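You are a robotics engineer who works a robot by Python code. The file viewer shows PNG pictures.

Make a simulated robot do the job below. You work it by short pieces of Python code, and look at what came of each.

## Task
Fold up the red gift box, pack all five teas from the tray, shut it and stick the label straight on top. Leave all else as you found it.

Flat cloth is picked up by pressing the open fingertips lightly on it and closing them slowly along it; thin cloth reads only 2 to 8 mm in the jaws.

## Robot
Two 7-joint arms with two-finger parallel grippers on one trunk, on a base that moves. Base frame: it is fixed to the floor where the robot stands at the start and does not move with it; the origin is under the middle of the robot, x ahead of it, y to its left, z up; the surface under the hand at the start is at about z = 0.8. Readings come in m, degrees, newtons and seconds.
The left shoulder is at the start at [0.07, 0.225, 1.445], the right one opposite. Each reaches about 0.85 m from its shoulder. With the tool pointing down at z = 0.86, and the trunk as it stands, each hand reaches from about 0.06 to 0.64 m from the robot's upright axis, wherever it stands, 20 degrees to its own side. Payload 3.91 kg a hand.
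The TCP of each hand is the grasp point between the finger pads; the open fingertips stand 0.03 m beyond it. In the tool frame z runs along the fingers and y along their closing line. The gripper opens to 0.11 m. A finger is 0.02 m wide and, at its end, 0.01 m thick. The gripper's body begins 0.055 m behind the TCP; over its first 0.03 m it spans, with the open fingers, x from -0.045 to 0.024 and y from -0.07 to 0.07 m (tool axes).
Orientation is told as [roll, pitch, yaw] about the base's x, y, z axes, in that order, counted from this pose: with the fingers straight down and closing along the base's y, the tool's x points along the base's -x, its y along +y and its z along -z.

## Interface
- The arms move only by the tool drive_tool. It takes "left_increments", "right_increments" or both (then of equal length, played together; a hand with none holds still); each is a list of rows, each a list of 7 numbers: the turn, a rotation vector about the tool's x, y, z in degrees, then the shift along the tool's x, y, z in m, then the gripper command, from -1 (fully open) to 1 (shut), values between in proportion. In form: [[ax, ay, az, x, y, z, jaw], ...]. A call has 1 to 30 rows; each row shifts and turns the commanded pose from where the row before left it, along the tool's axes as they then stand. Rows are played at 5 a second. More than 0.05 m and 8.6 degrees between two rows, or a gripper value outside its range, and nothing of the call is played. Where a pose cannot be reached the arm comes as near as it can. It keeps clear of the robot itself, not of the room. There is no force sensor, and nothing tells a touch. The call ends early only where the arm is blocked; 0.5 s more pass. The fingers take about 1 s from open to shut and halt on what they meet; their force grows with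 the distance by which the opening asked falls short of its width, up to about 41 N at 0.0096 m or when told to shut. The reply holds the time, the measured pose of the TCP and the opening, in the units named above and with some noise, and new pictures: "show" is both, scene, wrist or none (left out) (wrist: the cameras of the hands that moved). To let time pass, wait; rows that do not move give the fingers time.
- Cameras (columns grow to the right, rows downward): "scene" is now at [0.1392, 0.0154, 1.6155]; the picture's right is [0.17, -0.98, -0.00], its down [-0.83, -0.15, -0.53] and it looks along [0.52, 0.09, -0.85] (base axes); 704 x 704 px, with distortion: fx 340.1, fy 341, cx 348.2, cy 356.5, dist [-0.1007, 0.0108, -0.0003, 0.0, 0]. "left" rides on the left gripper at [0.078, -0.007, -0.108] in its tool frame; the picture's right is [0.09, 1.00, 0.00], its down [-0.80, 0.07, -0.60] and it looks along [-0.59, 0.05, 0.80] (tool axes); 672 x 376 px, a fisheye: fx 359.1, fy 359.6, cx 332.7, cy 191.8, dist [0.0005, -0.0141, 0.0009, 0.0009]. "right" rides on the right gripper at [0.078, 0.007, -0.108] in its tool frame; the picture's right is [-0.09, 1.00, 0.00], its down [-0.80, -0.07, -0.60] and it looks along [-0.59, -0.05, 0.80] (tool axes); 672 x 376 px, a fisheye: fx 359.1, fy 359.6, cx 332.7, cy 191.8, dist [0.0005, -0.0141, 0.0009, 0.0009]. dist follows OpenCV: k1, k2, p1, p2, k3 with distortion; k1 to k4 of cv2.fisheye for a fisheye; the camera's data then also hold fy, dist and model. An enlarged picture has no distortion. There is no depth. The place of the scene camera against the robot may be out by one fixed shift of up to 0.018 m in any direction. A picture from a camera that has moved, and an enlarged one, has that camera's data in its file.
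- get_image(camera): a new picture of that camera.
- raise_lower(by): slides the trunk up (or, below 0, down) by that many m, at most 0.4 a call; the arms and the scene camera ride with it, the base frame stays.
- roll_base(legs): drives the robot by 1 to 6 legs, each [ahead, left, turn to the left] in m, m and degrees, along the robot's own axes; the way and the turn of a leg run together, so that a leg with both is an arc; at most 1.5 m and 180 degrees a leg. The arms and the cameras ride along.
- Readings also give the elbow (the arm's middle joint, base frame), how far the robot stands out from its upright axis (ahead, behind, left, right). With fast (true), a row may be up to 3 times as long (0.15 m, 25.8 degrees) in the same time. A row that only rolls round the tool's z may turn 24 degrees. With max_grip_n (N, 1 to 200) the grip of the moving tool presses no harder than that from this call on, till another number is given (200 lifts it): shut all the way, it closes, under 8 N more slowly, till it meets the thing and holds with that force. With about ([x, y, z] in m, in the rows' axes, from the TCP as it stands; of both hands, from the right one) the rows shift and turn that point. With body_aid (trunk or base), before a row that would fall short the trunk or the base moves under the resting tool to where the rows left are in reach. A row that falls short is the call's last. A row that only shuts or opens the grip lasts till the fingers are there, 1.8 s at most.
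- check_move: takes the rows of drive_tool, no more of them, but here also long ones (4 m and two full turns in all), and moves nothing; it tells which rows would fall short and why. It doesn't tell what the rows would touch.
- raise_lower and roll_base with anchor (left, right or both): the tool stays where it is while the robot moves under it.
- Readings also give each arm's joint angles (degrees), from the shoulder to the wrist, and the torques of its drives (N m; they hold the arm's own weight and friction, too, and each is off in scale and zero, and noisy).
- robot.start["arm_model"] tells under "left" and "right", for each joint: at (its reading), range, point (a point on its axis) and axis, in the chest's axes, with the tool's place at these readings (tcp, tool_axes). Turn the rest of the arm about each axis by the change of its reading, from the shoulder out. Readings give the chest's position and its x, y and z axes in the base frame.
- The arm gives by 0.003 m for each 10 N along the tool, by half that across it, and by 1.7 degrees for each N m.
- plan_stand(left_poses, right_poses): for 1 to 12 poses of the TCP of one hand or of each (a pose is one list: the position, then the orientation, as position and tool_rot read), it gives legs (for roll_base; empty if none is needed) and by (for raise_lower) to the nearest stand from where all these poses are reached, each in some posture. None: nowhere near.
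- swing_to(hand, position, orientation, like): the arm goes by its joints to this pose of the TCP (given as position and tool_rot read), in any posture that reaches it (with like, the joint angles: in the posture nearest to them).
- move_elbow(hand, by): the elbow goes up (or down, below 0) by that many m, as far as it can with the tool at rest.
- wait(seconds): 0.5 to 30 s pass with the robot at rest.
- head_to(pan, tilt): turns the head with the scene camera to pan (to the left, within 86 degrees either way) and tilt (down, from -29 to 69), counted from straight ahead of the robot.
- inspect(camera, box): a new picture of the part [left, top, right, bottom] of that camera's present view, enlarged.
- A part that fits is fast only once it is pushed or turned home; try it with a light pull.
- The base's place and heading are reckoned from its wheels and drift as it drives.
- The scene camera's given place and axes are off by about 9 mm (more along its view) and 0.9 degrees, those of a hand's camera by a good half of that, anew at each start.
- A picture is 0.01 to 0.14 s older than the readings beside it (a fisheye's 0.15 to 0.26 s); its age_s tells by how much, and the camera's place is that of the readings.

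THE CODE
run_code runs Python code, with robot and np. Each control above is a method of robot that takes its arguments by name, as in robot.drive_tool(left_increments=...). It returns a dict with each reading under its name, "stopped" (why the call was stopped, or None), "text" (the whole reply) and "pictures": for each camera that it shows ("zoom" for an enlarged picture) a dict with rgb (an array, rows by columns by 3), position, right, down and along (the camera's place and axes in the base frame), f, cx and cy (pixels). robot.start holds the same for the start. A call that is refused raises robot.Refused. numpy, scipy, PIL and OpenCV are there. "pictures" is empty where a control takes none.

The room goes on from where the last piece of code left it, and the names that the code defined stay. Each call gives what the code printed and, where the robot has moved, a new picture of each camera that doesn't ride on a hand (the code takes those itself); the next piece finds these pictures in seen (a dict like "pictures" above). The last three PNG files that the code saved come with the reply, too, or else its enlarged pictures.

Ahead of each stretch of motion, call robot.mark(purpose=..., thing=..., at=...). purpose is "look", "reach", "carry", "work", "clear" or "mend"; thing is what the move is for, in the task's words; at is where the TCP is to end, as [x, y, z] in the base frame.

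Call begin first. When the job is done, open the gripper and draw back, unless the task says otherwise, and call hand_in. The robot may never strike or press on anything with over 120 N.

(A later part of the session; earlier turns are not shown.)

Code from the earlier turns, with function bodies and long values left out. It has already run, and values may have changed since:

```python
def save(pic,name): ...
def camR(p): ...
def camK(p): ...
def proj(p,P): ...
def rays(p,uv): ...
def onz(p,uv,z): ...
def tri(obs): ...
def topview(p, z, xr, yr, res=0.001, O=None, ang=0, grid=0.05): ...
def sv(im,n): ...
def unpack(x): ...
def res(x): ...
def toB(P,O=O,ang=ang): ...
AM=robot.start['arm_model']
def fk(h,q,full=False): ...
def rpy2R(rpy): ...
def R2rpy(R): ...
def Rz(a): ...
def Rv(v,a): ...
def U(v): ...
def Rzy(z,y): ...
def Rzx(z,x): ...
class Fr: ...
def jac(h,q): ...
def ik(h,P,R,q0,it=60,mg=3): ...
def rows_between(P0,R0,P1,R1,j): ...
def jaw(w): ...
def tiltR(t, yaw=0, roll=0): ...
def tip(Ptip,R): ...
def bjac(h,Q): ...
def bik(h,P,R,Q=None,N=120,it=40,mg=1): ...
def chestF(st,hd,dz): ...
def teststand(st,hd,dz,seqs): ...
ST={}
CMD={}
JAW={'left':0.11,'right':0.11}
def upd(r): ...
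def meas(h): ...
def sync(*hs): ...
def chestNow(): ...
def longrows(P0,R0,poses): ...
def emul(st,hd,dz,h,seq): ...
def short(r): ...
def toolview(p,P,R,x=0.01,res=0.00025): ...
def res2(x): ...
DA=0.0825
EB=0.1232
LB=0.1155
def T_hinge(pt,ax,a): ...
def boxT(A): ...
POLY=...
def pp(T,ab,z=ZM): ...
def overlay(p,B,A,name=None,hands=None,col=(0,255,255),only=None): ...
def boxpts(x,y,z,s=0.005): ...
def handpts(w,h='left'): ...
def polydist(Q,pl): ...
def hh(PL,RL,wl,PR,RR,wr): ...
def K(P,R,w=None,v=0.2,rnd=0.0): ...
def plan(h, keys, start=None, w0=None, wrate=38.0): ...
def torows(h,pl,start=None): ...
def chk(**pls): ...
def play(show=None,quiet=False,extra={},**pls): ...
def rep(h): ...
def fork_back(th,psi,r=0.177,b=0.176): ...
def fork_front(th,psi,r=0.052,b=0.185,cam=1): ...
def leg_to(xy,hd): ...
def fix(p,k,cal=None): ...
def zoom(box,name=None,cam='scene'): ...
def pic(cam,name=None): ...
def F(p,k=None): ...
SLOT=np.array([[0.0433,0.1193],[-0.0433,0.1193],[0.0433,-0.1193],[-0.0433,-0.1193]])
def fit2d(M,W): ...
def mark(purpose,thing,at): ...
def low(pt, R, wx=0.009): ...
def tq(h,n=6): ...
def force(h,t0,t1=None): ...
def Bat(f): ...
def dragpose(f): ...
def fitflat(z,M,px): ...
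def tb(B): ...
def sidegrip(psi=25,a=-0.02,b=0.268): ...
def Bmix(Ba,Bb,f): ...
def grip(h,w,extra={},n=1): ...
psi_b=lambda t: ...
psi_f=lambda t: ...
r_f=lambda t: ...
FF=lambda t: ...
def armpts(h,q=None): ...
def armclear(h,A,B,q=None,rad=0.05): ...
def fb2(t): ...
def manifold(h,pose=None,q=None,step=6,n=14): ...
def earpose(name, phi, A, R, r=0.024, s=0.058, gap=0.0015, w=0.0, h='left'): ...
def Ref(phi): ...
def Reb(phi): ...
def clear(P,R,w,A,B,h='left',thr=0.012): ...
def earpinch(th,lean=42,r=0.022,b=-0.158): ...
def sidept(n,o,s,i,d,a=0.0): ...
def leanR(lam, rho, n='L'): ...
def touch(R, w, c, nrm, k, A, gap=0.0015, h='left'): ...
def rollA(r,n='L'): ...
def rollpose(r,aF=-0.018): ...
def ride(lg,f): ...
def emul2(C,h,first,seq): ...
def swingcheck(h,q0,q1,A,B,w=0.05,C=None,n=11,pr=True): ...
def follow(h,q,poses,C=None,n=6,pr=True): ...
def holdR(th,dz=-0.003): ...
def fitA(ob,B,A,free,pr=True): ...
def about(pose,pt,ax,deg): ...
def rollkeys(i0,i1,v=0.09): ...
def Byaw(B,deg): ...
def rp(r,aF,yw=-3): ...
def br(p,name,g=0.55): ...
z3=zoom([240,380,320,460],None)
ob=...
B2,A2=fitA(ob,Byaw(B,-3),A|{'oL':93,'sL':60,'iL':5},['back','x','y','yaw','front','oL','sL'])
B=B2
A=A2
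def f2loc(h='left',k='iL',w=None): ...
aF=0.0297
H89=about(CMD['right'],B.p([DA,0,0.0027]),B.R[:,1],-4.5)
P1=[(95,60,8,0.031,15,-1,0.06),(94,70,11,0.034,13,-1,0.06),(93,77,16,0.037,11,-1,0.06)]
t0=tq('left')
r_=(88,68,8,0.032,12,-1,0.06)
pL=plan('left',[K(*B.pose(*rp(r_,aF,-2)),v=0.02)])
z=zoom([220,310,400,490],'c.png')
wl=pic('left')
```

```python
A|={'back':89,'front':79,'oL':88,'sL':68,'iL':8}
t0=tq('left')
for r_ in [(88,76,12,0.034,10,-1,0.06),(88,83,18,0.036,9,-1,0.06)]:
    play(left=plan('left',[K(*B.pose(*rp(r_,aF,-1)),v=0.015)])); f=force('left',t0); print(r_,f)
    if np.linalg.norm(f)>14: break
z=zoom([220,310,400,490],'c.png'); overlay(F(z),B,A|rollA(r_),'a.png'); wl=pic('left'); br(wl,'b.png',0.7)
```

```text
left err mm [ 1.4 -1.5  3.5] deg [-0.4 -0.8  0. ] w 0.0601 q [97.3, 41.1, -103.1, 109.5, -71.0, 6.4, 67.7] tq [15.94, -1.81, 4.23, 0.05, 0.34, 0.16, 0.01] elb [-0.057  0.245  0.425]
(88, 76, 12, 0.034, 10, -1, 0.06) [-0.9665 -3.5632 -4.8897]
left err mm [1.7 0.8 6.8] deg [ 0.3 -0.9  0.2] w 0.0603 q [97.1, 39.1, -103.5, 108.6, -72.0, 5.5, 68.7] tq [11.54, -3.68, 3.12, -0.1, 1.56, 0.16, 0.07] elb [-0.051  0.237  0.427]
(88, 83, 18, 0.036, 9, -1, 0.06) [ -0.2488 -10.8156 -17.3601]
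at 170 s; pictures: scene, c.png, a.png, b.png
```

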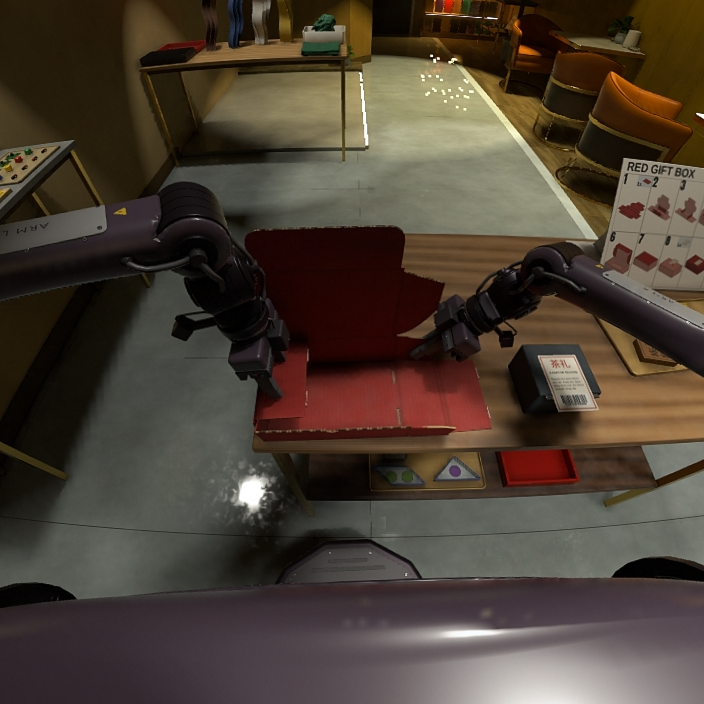

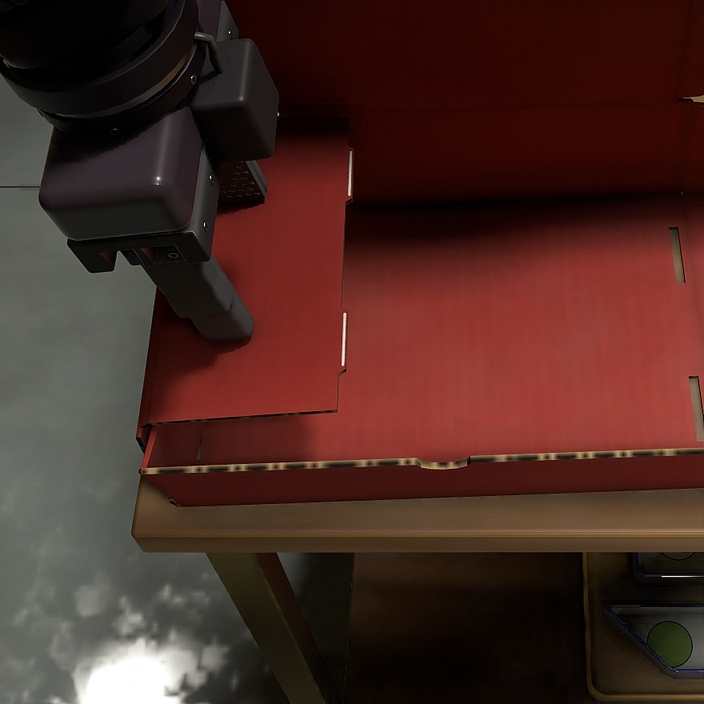

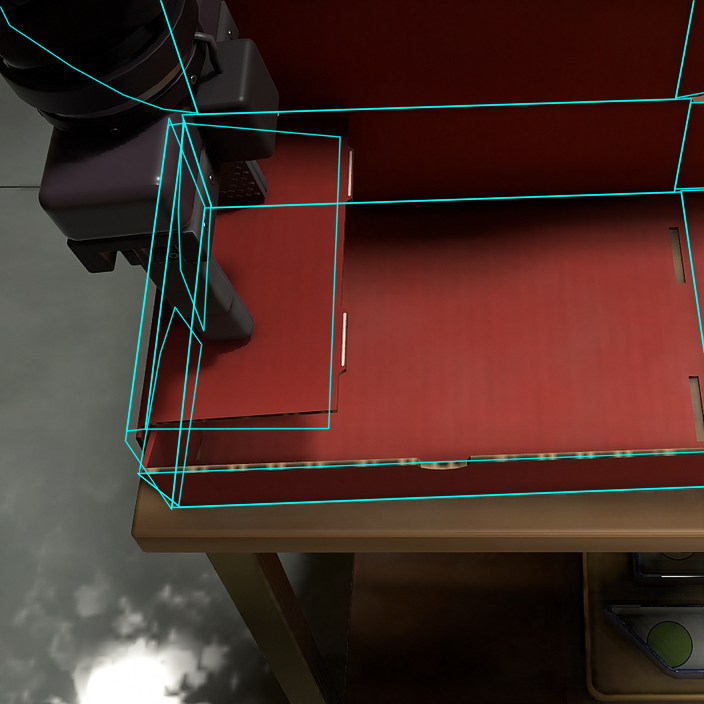

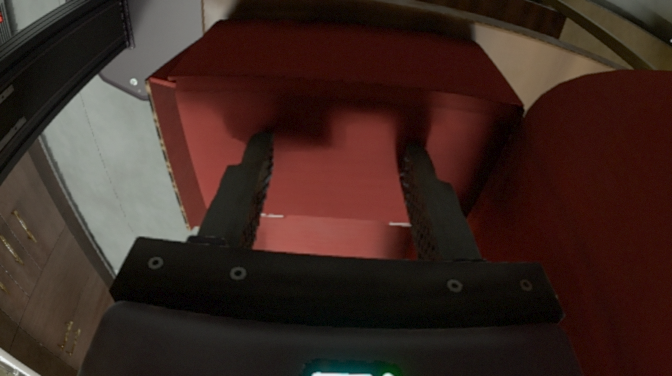

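```python
def lead(pl,n=1):
    ws=[p[2] for p in pl]; ws=ws[n:]+[ws[-1]]*n; return [(p[0],p[1],w) for p,w in zip(pl,ws)]
cfg=(87,68,8,0.035)
def kk(aF,lam,rho,w,t=0.4,cfg=cfg,yw=0): return K(*B.pose(*rp(tuple(cfg)+(lam,rho,w),aF,yw)),w=w,v=0.04)|{'t':t}
keys=[kk(aF,12,3,0.06,0.6),kk(aF-0.042,12,3,0.018,1.2),kk(aF-0.042,12,-2,0.018,0.4),kk(aF-0.042,12,-2,0.10,1.6)]
pL=lead(plan('left',keys,wrate=20)); print(len(pL),chk(left=pL))
aF=aF-0.042
for rho,w,fr in ((-2,0.1,79),(8,0.1,79),(14,0.1,79),(22,0.1,79),(22,0.076,88)):
    G=rp(cfg+(12,rho,w),aF,0); print(rho,w,clear(*G,w,A|{'oL':87,'sL':68,'iL':8,'front':fr},B,thr=0.02),round(hh(*G,w,*B.ipose(*CMD['right']),0.003),3))
play(left=pL); rep('right')
z=zoom([220,310,400,490],'c.png'); overlay(F(z),B,A|rollA(cfg),'a.png'); wl=pic('left'); br(wl,'b.png',0.7)
```

```text
19 every row is in reach
-2 0.1 {'fing:iL': 1.5} 0.248
8 0.1 {'fing:front': 18.2, 'fing:iL': 1.5} 0.249
14 0.1 {'fing:front': 17.1, 'fing:iL': 1.0} 0.25
22 0.1 {'fing:front': 14.3, 'fing:iL': 1.5} 0.252
22 0.076 {'fing:front': 0.5, 'fing:efL': 19.2, 'fing:iL': 1.5} 0.251
left err mm [-0.  -0.2 -0.9] deg [-0.  -0.4  0.1] w 0.1005 q [96.9, 48.3, -101.6, 123.5, -70.8, 4.7, 75.4] tq [15.34, -0.22, 5.13, 0.3, 0.14, 0.56, 0.02] elb [-0.084  0.273  0.426]
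right err mm [ 1.8 -2.   3.4] deg [ 0.3 -0.2  0.2] w 0.002 q [64.9, 51.4, -79.9, 84.2, -56.6, 20.4, 35.6] tq [12.6, 2.71, 4.05, 1.4, 0.19, -0.31, 0.06] elb [-0.077 -0.611  0.321]
at 175 s; pictures: scene, c.png, a.png, b.png
```

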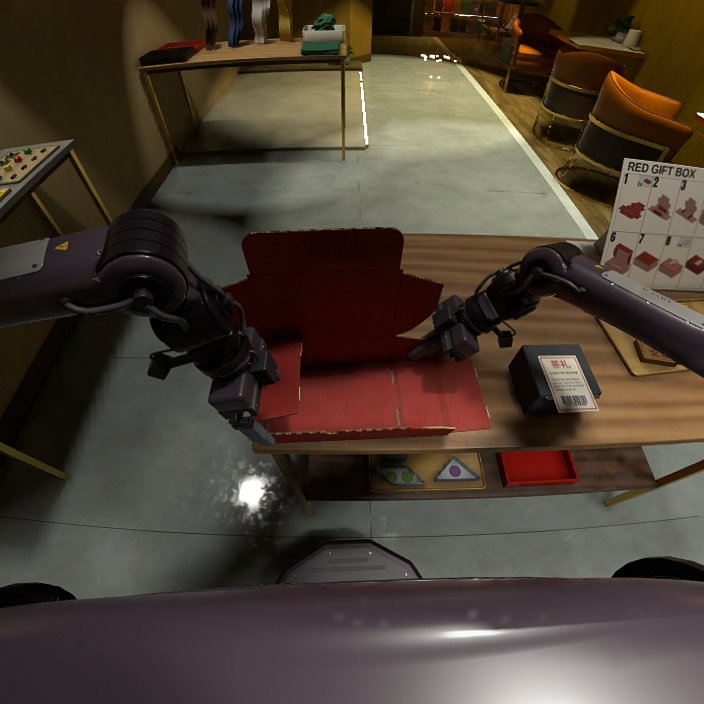

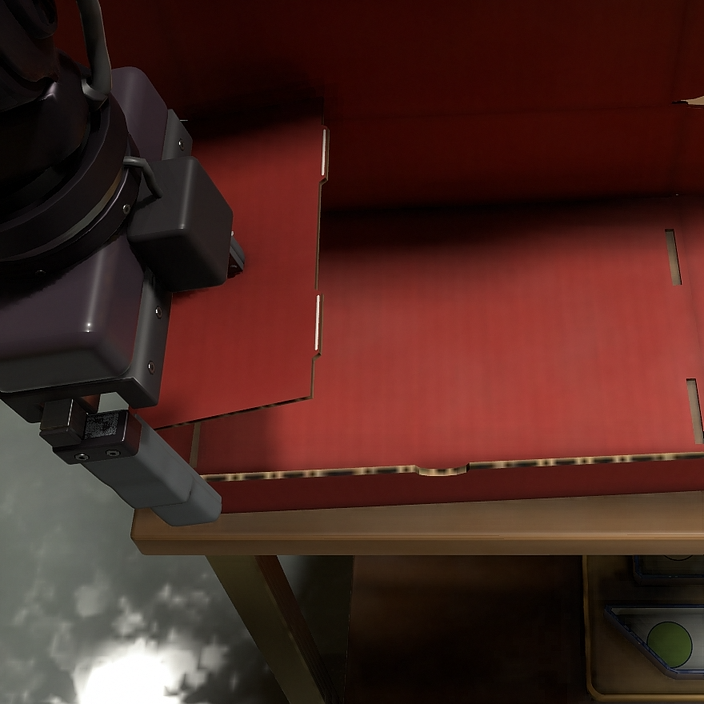

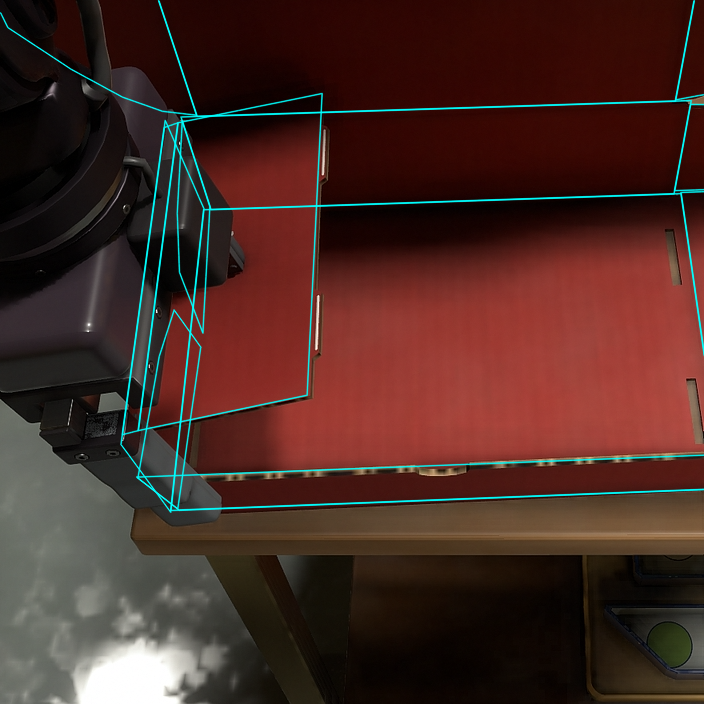

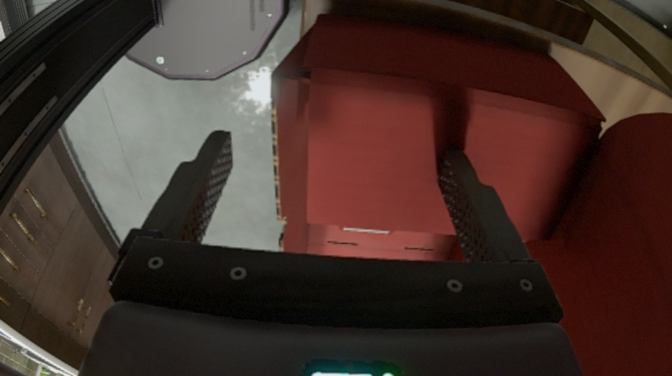

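```python
A|=rollA(cfg); B=Fr(B.p([-0.001,0.001,0]),B.ang)
keys=[kk(aF,12,8,0.10,0.4),kk(aF,12,18,0.10,0.4),kk(aF,12,18,0.076,1.0)]
print(clear(*rp(cfg+(12,18,0.076),aF,0),0.076,A|{'front':88},B))
pL=lead(plan('left',keys,wrate=25)); print(chk(left=pL))
play(left=pL); rep('right')
z=zoom([220,310,460,490],'c.png'); overlay(F(z),B,A|{'front':88},'a.png'); wl=pic('left'); br(wl,'b.png',0.7)
```

```text
{'fing:front': 2.6, 'fing:iL': 1.3}
every row is in reach
left err mm [-0.5 -0.4  0.1] deg [ 0.1 -0.2  0.2] w 0.0754 q [95.5, 52.5, -106.1, 134.3, -63.6, -21.2, 75.5] tq [14.58, -1.04, 5.28, 0.68, 0.49, -0.22, 0.02] elb [-0.101  0.286  0.418]
right err mm [ 1.8 -2.4  3.3] deg [ 0.4 -0.2  0.2] w 0.002 q [65.0, 51.5, -79.8, 84.4, -56.7, 20.6, 35.7] tq [12.64, 3.03, 4.35, 1.84, 0.22, -0.34, 0.08] elb [-0.075 -0.613  0.319]
at 177 s; pictures: scene, c.png, a.png, b.png
```

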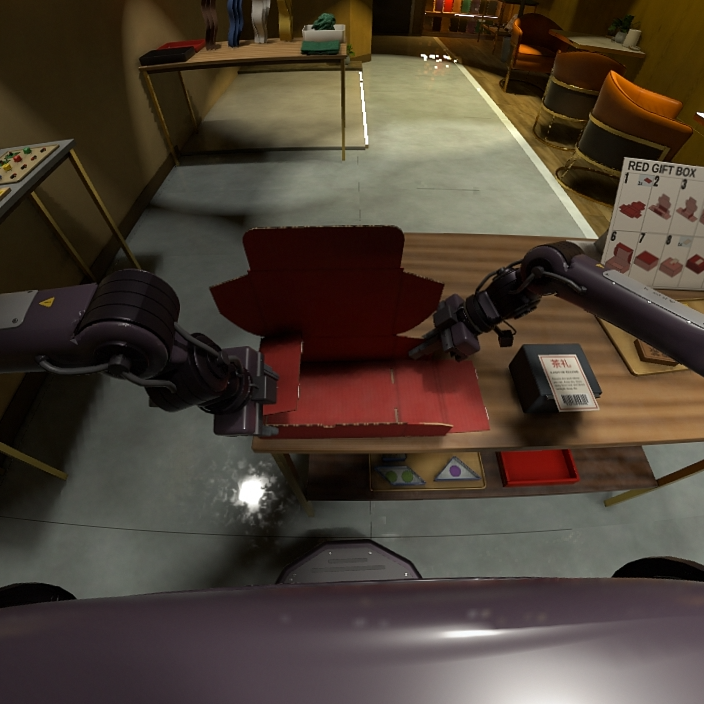

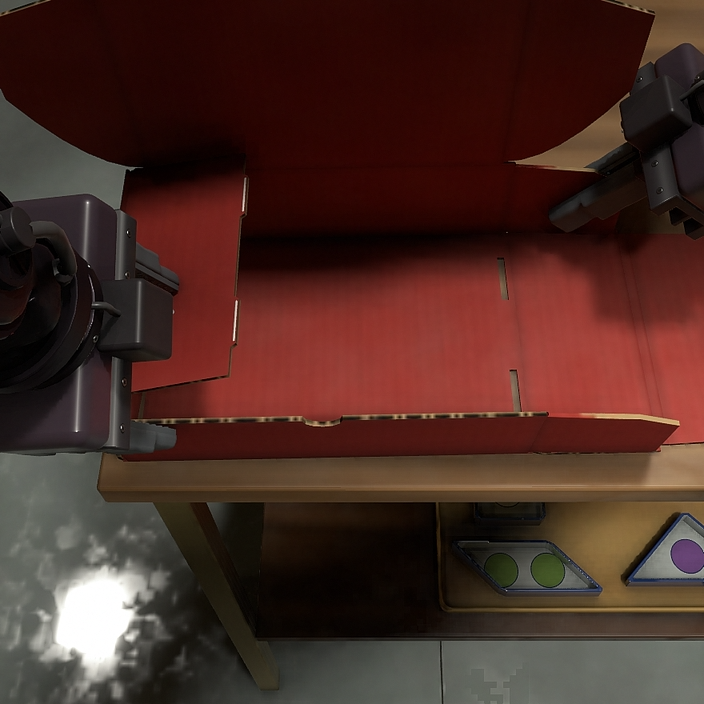

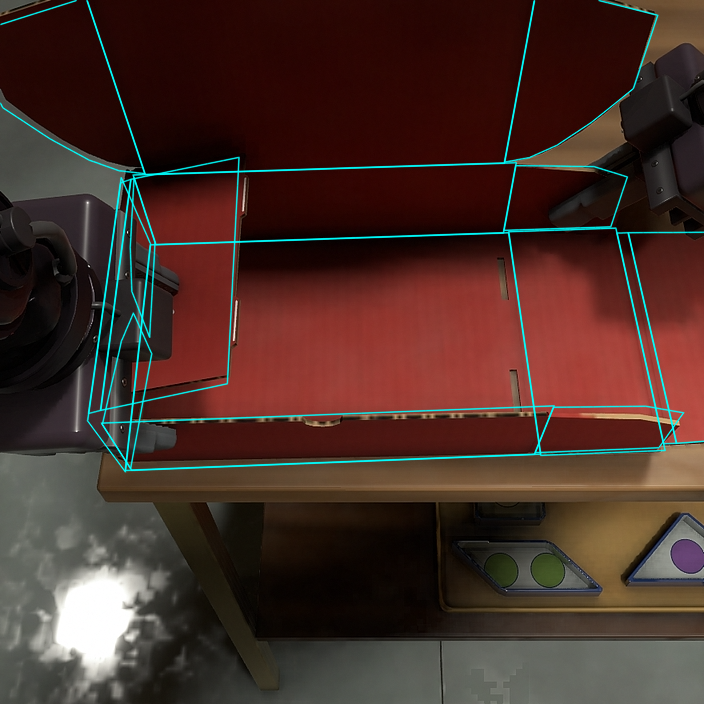

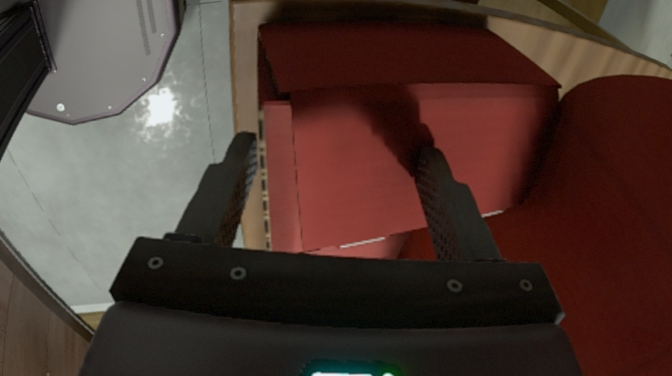

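```python
ob=[(z,'base',SLOT[2],(503,278)),(z,'base',SLOT[3],(516,391)),(z,'front',(-0.16,-EB),(548,414)),(z,'front',(-0.16,0.011),(304,419)),(z,'lid',(0.162,-LB),(506,162)),(z,'dR',(0.289,-0.184),(654,13)),(z,'lid',(0.162,LB),(141,167)),
(z,'iL',(-0.0765,0.2865),(230,375)),(z,'iL',(-0.043,0.289),(236,323)),(z,'iL',(0.043,0.289),(246,196)),(z,'front',(-DA,EB),(124,459))]
B,A=fitA(ob,B,A|{'front':85},['back','x','y','yaw','front','oL','sL']); f2loc()
print(clear(*B.ipose(*meas('left')),0.0755,A,B))
def solvew(cfg,aF,lam,rho,fr,gap=0.0013):
    for w in np.arange(0.1,0.03,-0.0005):
        G=rp(tuple(cfg)+(lam,rho,w),aF,0); T=boxT({'front':fr})['front']
        if polydist((handpts(w)['fing']@G[1].T+G[0]-T[:3,3])@T[:3,:3],POLY['front']).min()<gap: return w
SEQ=[((87,72,10,0.035),11,18),((88,80,18,0.037),10,16),((88,86,28,0.040),9,12),((88,89,42,0.043),7,7),((88,90,56,0.046),5,2),((89,90,70,0.049),3,0),((89,90,82,0.051),1,0),((90,90,89,0.052),0,0)]
```

```text
(array([ 0.0985, -0.135 ]), np.float64(1.43)) z 0.8010 rp [0. 0.] {'back': 89.1, 'front': 83.2, 'efL': 94.7, 'lid': 2.4, 'ebL': 92.6, 'oL': 89.3, 'sL': 67.7, 'iL': 8.0} res [-1 -1 -1  1  0  0 -2  0 -3 -3  2  1  3 -1 -1  2  1 -2 -1  0  3  1]
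[-0.0171  0.0891  0.0953] a -0.0171 d 0.0340 n -0.0041
[-0.0983  0.0876  0.0687] a -0.0983 d 0.0286 n 0.0220
{'fing:front': 2.6, 'fing:iL': 3.1}
at 177 s; pictures: none, as the robot has not moved
```

```python
aF=-0.017
WS=[solvew(c,aF,l,r_,89,0.0027) for c,l,r_ in SEQ]; print(np.round(WS,4))
def seqkeys(i0,i1,t=0.5): return [kk(aF,SEQ[i][1],SEQ[i][2],WS[i],t,SEQ[i][0]) for i in range(i0,i1)]
print(chk(left=plan('left',seqkeys(0,8),wrate=25)))
t0=tq('left')
play(left=lead(plan('left',seqkeys(0,1,0.8),wrate=25))); print(force('left',t0))
play(left=lead(plan('left',seqkeys(1,2,0.6),wrate=25))); f=force('left',t0); print(f)
if np.linalg.norm(f)<14:
    play(left=lead(plan('left',seqkeys(2,4),wrate=25))); print(force('left',t0))
z=zoom([220,310,460,490],'c.png'); overlay(F(z),B,A|{'front':89}|rollA(SEQ[3][0]),'a.png'); wl=pic('left'); br(wl,'b.png',0.7)
```

```text
[0.0695 0.0685 0.0665 0.065  0.064  0.0645 0.0645 0.0645]
every row is in reach
left err mm [ 0.4 -0.7 -1. ] deg [-0.2 -0.3  0.2] w 0.0739 q [95.1, 51.8, -106.3, 133.2, -63.6, -21.7, 74.2] tq [13.07, -1.06, 4.45, -0.32, 0.46, -0.45, -0.01] elb [-0.095  0.288  0.415]
[ 2.3263 -2.1732 -6.4966]
left err mm [ 0.2 -2.2  0.7] deg [-0.  -0.4  0.1] w 0.0689 q [94.6, 48.2, -106.1, 130.9, -65.2, -20.4, 76.2] tq [13.11, -0.53, 4.23, 0.69, 0.25, 0.35, -0.01] elb [-0.081  0.271  0.412]
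[-0.4545  1.0679 -3.1068]
left err mm [ 0.  -2.9 -0.2] deg [-0.  -0.2  0.2] w 0.0647 q [93.2, 42.0, -105.7, 122.5, -68.8, -11.1, 77.2] tq [14.63, -0.35, 4.56, 0.32, -0.05, 0.15, 0.02] elb [-0.059  0.251  0.409]
[0.4675 2.3938 0.0826]
at 181 s; pictures: scene, c.png, a.png, b.png
```

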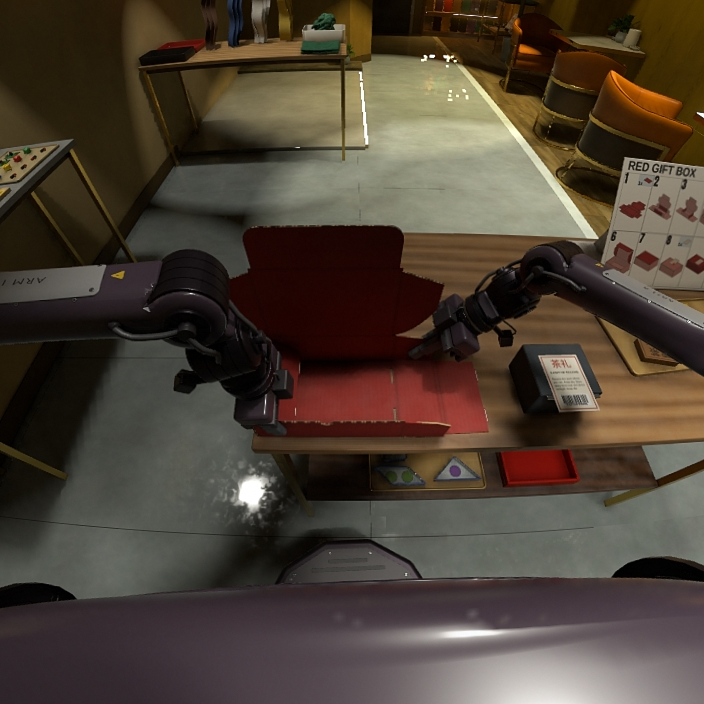

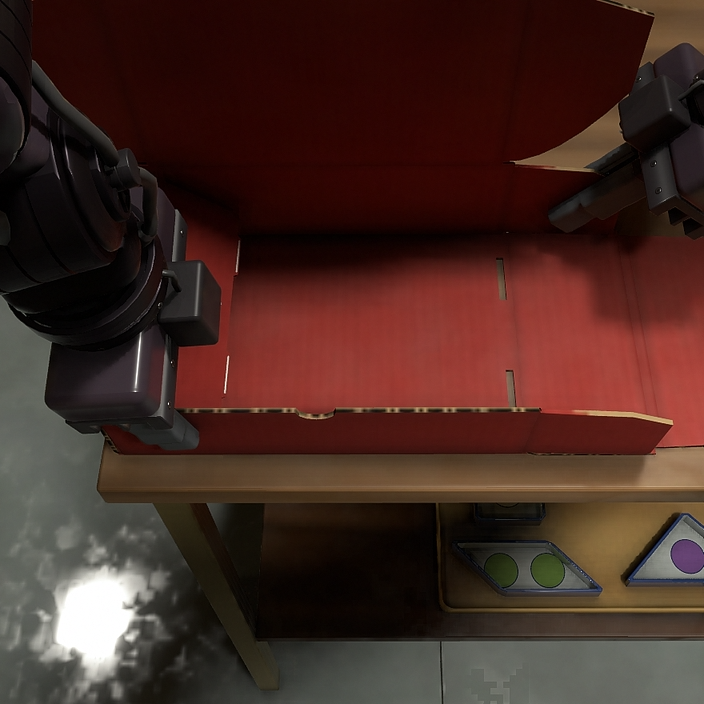

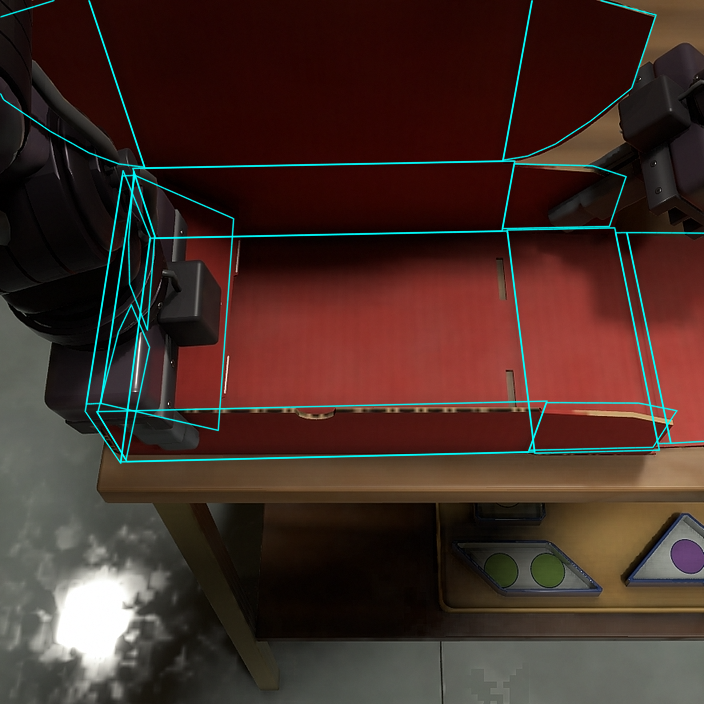

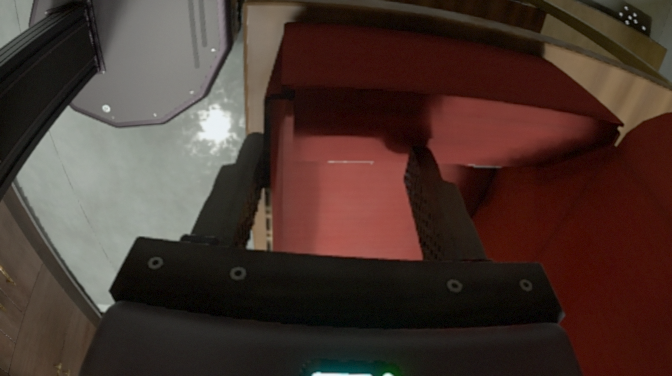

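```python
ob=[(z,'base',SLOT[2],(501,279)),(z,'base',SLOT[3],(511,391)),(z,'front',(-0.16,-EB),(541,410)),(z,'front',(-0.16,0.011),(298,411)),(z,'lid',(0.162,-LB),(506,162)),(z,'dR',(0.289,-0.184),(653,14)),
(z,'iL',(-0.043,0.289),(227,374)),(z,'iL',(0.043,0.289),(238,255)),(z,'front',(-DA,EB),(123,452))]
B,A=fitA(ob,B,A|{'front':87}|rollA(SEQ[3][0]),['back','x','y','yaw','front','oL','iL']); f2loc()
aF=-0.0205
WS=[solvew(c,aF,l,r_,88.5,0.0027) for c,l,r_ in SEQ]; print(np.round(WS,4))
t0=tq('left')
play(left=lead(plan('left',seqkeys(4,7,0.6),wrate=25))); print(force('left',t0)); rep('right')
z=zoom([220,310,460,490],'c.png'); overlay(F(z),B,A|{'front':89}|rollA(SEQ[6][0]),'a.png'); wl=pic('left'); br(wl,'b.png',0.7)
```

```text
(array([ 0.1013, -0.1337]), np.float64(0.19)) z 0.8010 rp [0. 0.] {'back': 88.7, 'front': 84.9, 'efL': 94.7, 'lid': 2.4, 'ebL': 92.6, 'oL': 90.2, 'sL': 89.0, 'iL': 39.6} res [ 0 -2  0  2  1  0 -2  0 -3 -3  3  0  0 -1  0  1  0  1]
[-0.02    0.0763  0.0565] a -0.0200 d 0.0468 n -0.0083
[-0.0941  0.0744  0.047 ] a -0.0941 d 0.0542 n -0.0021
[0.0665 0.0655 0.0635 0.062  0.0605 0.0615 0.0615 0.0615]
left err mm [ 0.2 -1.1 -0. ] deg [-0.1 -0.2  0.2] w 0.061 q [91.6, 37.9, -107.9, 113.8, -72.8, -5.6, 72.7] tq [16.73, 0.76, 4.49, 0.28, -0.4, 0.16, 0.1] elb [-0.053  0.229  0.401]
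[0.7126 3.4036 5.4306]
right err mm [-0.8 -2.6  2.2] deg [0.3 0.  0.1] w 0.002 q [65.0, 51.6, -79.8, 84.4, -56.8, 20.5, 35.9] tq [12.65, 2.98, 4.25, 1.58, 0.33, -0.13, -0.02] elb [-0.075 -0.613  0.318]
at 183 s; pictures: scene, c.png, a.png, b.png
```

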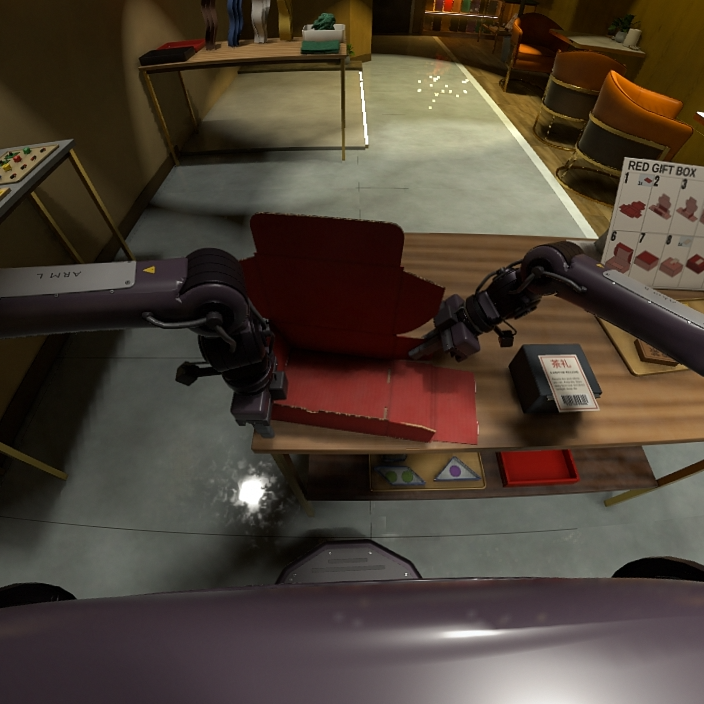

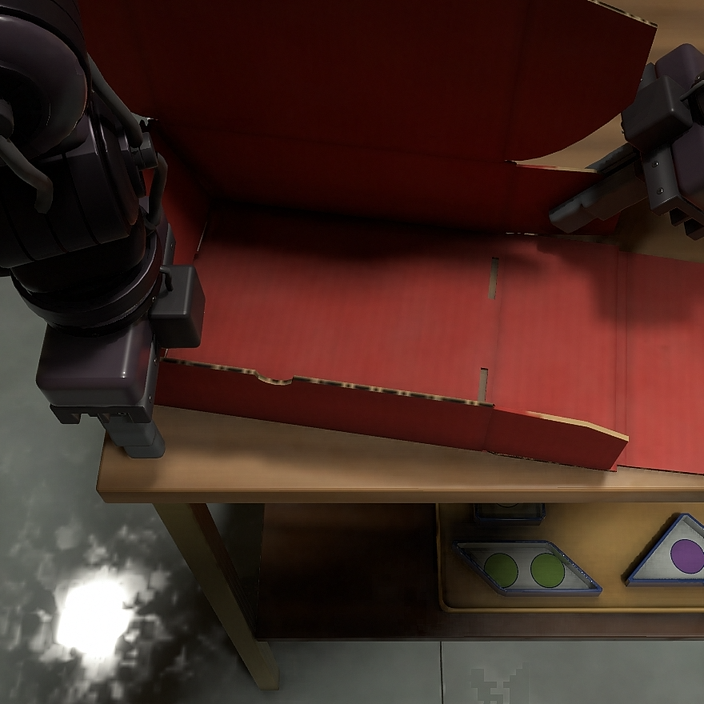

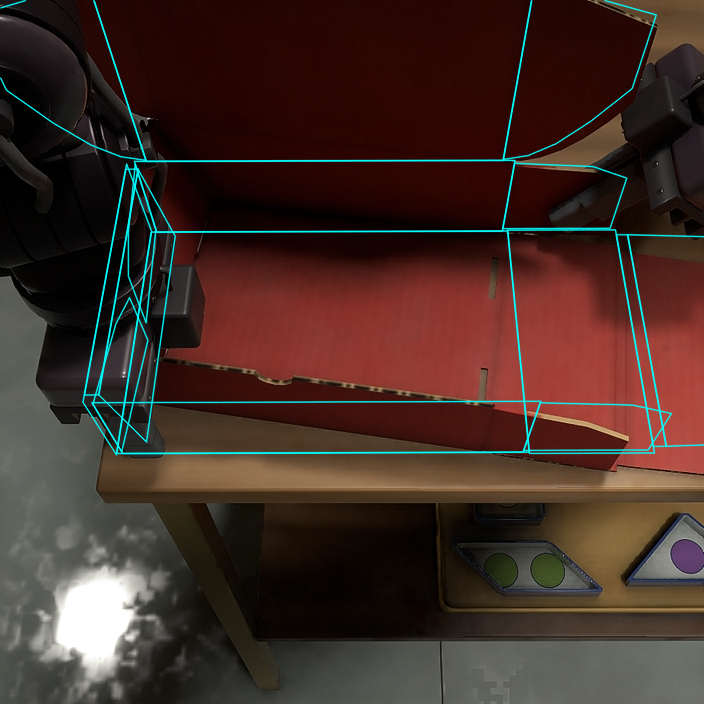

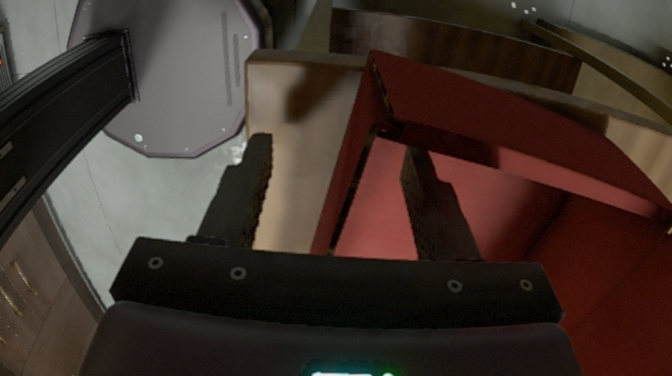

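```python
zz=zoom([300,30,672,300],None,'left'); br(zz,'b.png',0.6)
ob=[(z,'base',SLOT[2],(493,278)),(z,'base',SLOT[3],(484,387)),(z,'front',(-0.16,-EB),(494,404)),(z,'front',(-0.16,0.011),(257,373)),(z,'lid',(0.162,-LB),(506,162)),(z,'dR',(0.289,-0.184),(657,26)),
(z,'iL',(0.043,0.289),(201,240)),(z,'iL',(0.0765,0.2865),(210,205)),(z,'iR',(-0.079,-0.212),(630,466)),(z,'efR',(-0.1423,-0.1995),(628,438))]
B,A=fitA(ob,Byaw(B,-8),A|{'oL':89,'sL':90,'iL':70},['back','x','y','yaw','front','iL']); f2loc()
overlay(F(z),B,A,'a.png'); overlay(F(wl),B,A,'c.png')
```

```text
(array([ 0.1176, -0.123 ]), np.float64(-8.09)) z 0.8010 rp [0. 0.] {'back': 88.2, 'front': 87.7, 'efL': 94.7, 'lid': 2.4, 'ebL': 92.6, 'oL': 89.0, 'sL': 90.0, 'iL': 64.2} res [ 0  1 -1  7  2  1 -1  1 -3 -2  1  0 -1 -2  0 -7  0  1  2 -3]
[-0.0489  0.0832  0.0259] a -0.0489 d 0.0635 n -0.0083
[-0.1191  0.0728  0.0257] a -0.1191 d 0.0685 n -0.0175
at 183 s; pictures: b.png, a.png, c.png
```

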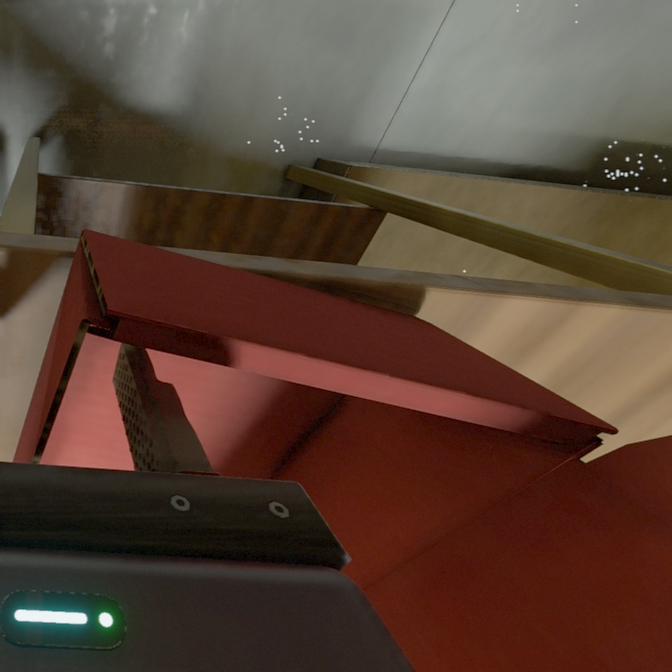

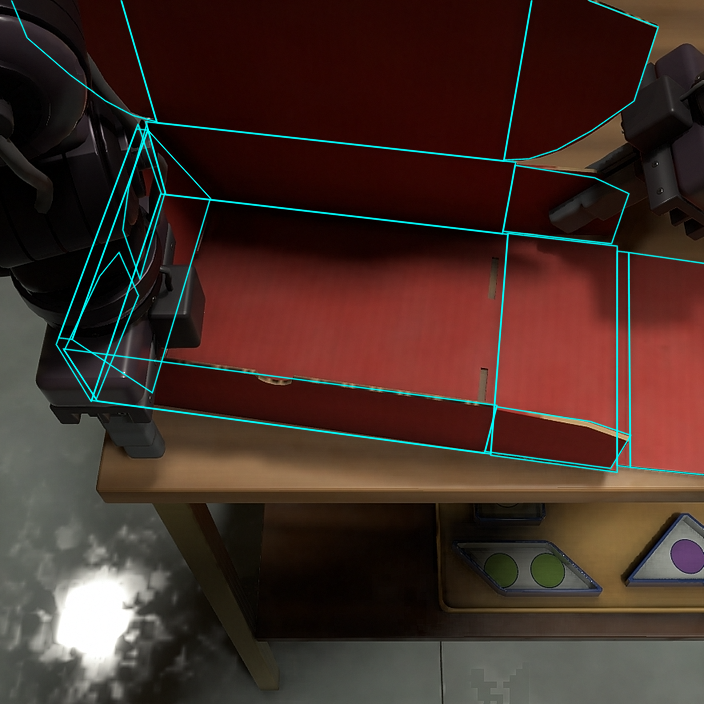

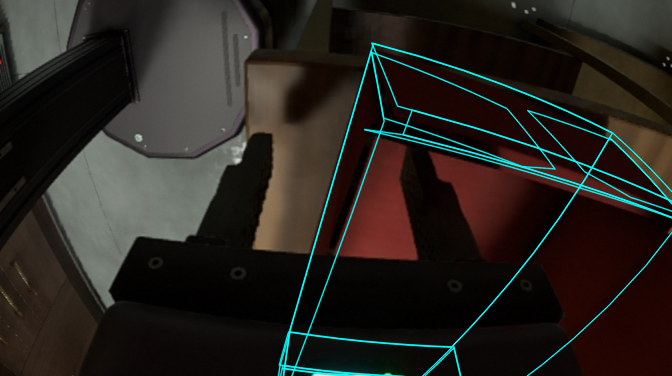

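```python
import inspect as _i
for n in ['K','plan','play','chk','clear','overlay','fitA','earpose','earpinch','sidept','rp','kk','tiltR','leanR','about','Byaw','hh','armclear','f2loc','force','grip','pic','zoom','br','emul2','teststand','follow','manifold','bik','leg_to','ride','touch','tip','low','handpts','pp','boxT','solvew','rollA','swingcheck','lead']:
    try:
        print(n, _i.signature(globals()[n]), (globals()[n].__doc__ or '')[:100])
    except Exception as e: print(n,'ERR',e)
print(A); print(tb(B))
rep('left'); rep('right')
ps=pic('scene','s0'); pl_=pic('left','l0'); pr_=pic('right','r0')
```

```text
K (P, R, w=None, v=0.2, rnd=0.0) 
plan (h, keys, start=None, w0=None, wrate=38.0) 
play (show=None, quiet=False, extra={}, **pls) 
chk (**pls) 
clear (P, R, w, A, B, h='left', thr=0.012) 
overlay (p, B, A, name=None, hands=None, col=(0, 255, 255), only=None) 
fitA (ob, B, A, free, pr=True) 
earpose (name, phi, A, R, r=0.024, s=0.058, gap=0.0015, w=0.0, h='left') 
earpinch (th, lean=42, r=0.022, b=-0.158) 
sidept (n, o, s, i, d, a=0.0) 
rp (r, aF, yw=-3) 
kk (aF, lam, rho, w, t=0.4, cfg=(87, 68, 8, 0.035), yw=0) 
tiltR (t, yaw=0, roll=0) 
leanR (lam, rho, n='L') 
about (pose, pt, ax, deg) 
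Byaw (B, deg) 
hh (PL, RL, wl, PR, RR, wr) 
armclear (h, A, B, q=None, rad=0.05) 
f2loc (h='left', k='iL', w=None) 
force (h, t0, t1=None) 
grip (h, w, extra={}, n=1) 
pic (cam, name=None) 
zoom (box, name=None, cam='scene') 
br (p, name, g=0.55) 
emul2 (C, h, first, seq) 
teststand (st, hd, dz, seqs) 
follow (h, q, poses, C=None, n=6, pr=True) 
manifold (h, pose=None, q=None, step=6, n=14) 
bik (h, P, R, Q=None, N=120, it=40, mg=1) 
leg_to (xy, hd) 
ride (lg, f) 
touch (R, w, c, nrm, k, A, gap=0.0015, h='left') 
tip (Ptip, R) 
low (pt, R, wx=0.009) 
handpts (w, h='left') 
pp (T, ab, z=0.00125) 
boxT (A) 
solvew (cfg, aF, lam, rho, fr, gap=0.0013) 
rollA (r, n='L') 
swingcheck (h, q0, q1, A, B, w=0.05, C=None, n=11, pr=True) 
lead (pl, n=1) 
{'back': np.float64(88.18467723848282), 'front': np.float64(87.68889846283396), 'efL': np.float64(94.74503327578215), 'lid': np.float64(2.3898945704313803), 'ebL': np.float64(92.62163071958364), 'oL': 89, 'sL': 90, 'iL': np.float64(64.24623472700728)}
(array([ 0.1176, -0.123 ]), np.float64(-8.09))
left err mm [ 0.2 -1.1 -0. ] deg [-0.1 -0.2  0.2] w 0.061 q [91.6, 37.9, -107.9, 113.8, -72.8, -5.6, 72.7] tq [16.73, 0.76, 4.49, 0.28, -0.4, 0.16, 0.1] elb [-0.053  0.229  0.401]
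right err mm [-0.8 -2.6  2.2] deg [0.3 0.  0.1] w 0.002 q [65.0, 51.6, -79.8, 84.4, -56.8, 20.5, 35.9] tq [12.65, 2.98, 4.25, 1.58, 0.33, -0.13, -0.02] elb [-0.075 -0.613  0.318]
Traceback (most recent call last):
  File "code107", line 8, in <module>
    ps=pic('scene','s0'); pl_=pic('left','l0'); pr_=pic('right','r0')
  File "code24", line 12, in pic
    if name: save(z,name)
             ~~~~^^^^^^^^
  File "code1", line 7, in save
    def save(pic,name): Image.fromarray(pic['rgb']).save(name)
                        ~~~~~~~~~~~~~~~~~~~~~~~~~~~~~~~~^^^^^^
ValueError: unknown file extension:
at 183 s; pictures: none, as the robot has not moved
```

```python
ps=pic('scene','s0.png'); pl_=pic('left','l0.png'); pr_=pic('right','r0.png')
```

```text
at 183 s; pictures: s0.png, l0.png, r0.png
```

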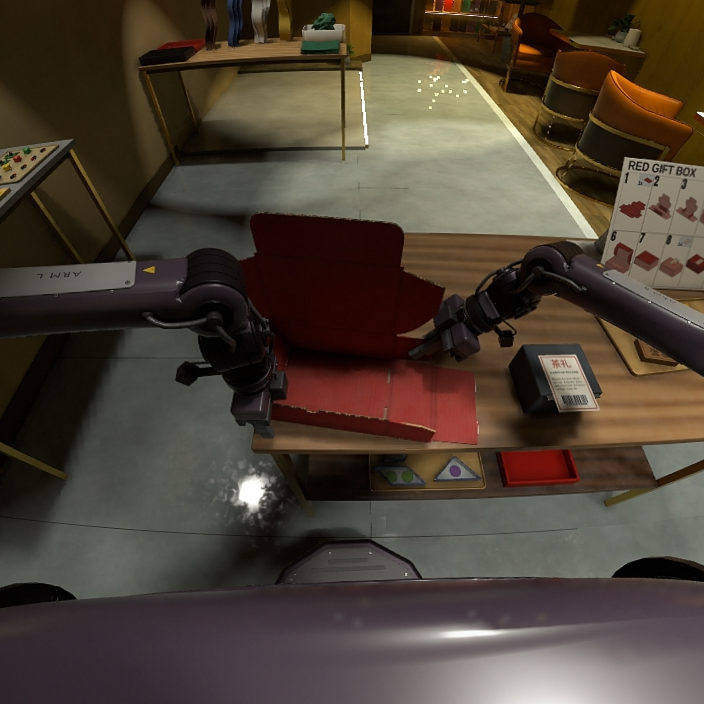

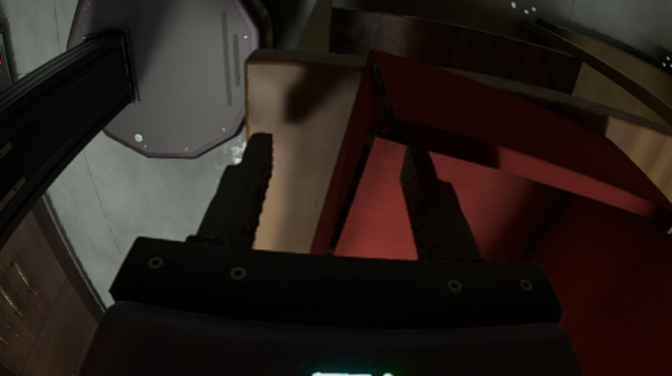

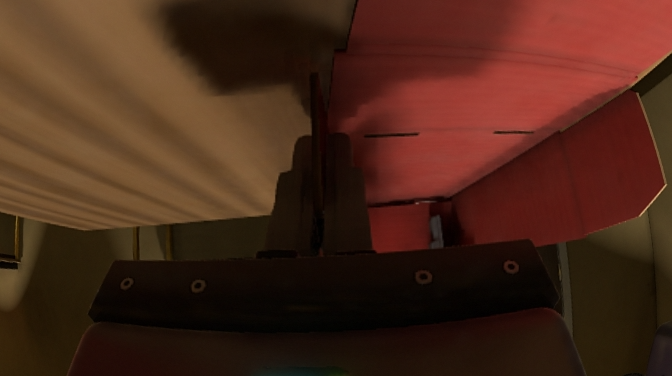

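```python
print(AM['left']['range'])
P0,R0=B.ipose(*CMD['left']); w0=JAW['left']; print(P0,R0.round(3),w0,ST['left_gripper_width'])
sy=np.sign(R0[0,1])
f2=P0+R0@[0,sy*(0.061/2+0.005),0]   # centre of the inner finger at TCP height
print('f2',f2)
def reachb(R):  # how far the finger reaches towards +b from its centre
    return abs(R[1,0])*0.010+abs(R[1,1])*0.005
yaw0=np.degrees(np.arctan2(R0[1,0],R0[0,0])); print('cam dir',yaw0)
seq=[]
for f,w in ((1/6,0.066),(2/6,0.068),(3/6,0.068),(4/6,0.066),(5/6,0.058),(1,0.048)):
    R=Rz(-yaw0*f)@R0; c=f2+[0,reachb(R0)-reachb(R)+0.0,0]
    P=c-R@[0,sy*(w/2+0.005),0]; seq.append((P,R,w)); print(P.round(4),w,clear(P,R,w,A,B,'left',0.02))
keys=[K(*B.pose(P,R),w=w,v=0.06) for P,R,w in seq]
pl=lead(plan('left',keys,wrate=30)); print(len(pl)); print(chk(left=pl))
follow('left',ST['left_joint angles'],[B.pose(P,R) for P,R,w in seq])
```

```text
[[-66.0, 170.0], [-23.0, 147.0], [-147.0, 147.0], [2.0, 144.0], [-84.0, 84.0], [-115.0, 115.0], [-172.0, 172.0]]
[-0.0849  0.0794  0.0558] [[-0.144  0.99   0.003]
 [ 0.989  0.144 -0.017]
 [-0.017  0.    -1.   ]] 0.06149999999999997 0.061
f2 [-0.0498  0.0845  0.0558]
cam dir 98.27817747093175
[-0.0874  0.0899  0.0558] 0.066 {'fing:iL': 0.1}
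[-0.0853  0.1001  0.0558] 0.068 {'fing:iL': 0.4}
[-0.0793  0.1098  0.0558] 0.068 {'fing:oL': 18.9, 'fing:iL': 0.9}
[-0.0703  0.1175  0.0558] 0.066 {'fing:front': 20.0, 'fing:efL': 20.0, 'fing:oL': 16.9, 'fing:sL': 19.2, 'fing:iL': 0.8}
[-0.0594  0.1202  0.0558] 0.058 {'fing:oL': 16.9, 'fing:sL': 17.0, 'fing:iL': 0.1}
[-0.0498  0.1191  0.0558] 0.048 {'fing:oL': 14.8, 'fing:sL': 14.9, 'fing:iL': 0.6}
17
every row is in reach
    -> [  93.   39. -110.  114.  -72.   -4.   54.] e 0.000 m 12 [-0.05  0.24  0.41]
    -> [  95.   40. -112.  113.  -71.   -3.   37.] e 0.000 m 13 [-0.06  0.24  0.41]
    -> [  96.   41. -114.  112.  -70.   -2.   18.] e 0.000 m 14 [-0.06  0.24  0.42]
    -> [  98.   40. -116.  110.  -68.   -0.    1.] e 0.000 m 16 [-0.06  0.24  0.43]
    -> [  99.   38. -118.  108.  -67.    1.  -17.] e 0.000 m 17 [-0.05  0.23  0.43]
    -> [ 101.   36. -119.  106.  -66.    3.  -33.] e 0.000 m 18 [-0.05  0.22  0.44]
at 183 s; pictures: scene
```

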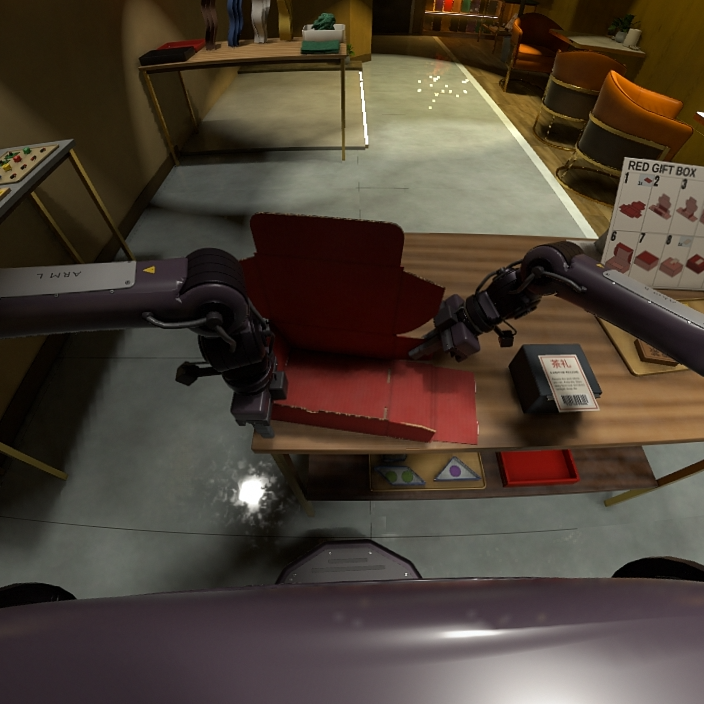

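```python
mark('work','left side wall of the red gift box',pl[-1][0])
r=play(left=pl)
p1=pic('left'); br(p1,'l1.png',0.6); overlay(F(p1),B,A,'l1o.png'); z1=zoom([200,220,500,520],'z1.png')
```

```text
left err mm [ 0.3 -1.   0.5] deg [-0.   0.1  0.1] w 0.0479 q [100.8, 36.0, -119.7, 106.0, -65.8, 3.0, -32.3] tq [19.04, -0.67, 5.19, -0.51, 0.18, -0.08, -0.03] elb [-0.043  0.226  0.441]
at 187 s; pictures: scene, l1.png, l1o.png, z1.png
```

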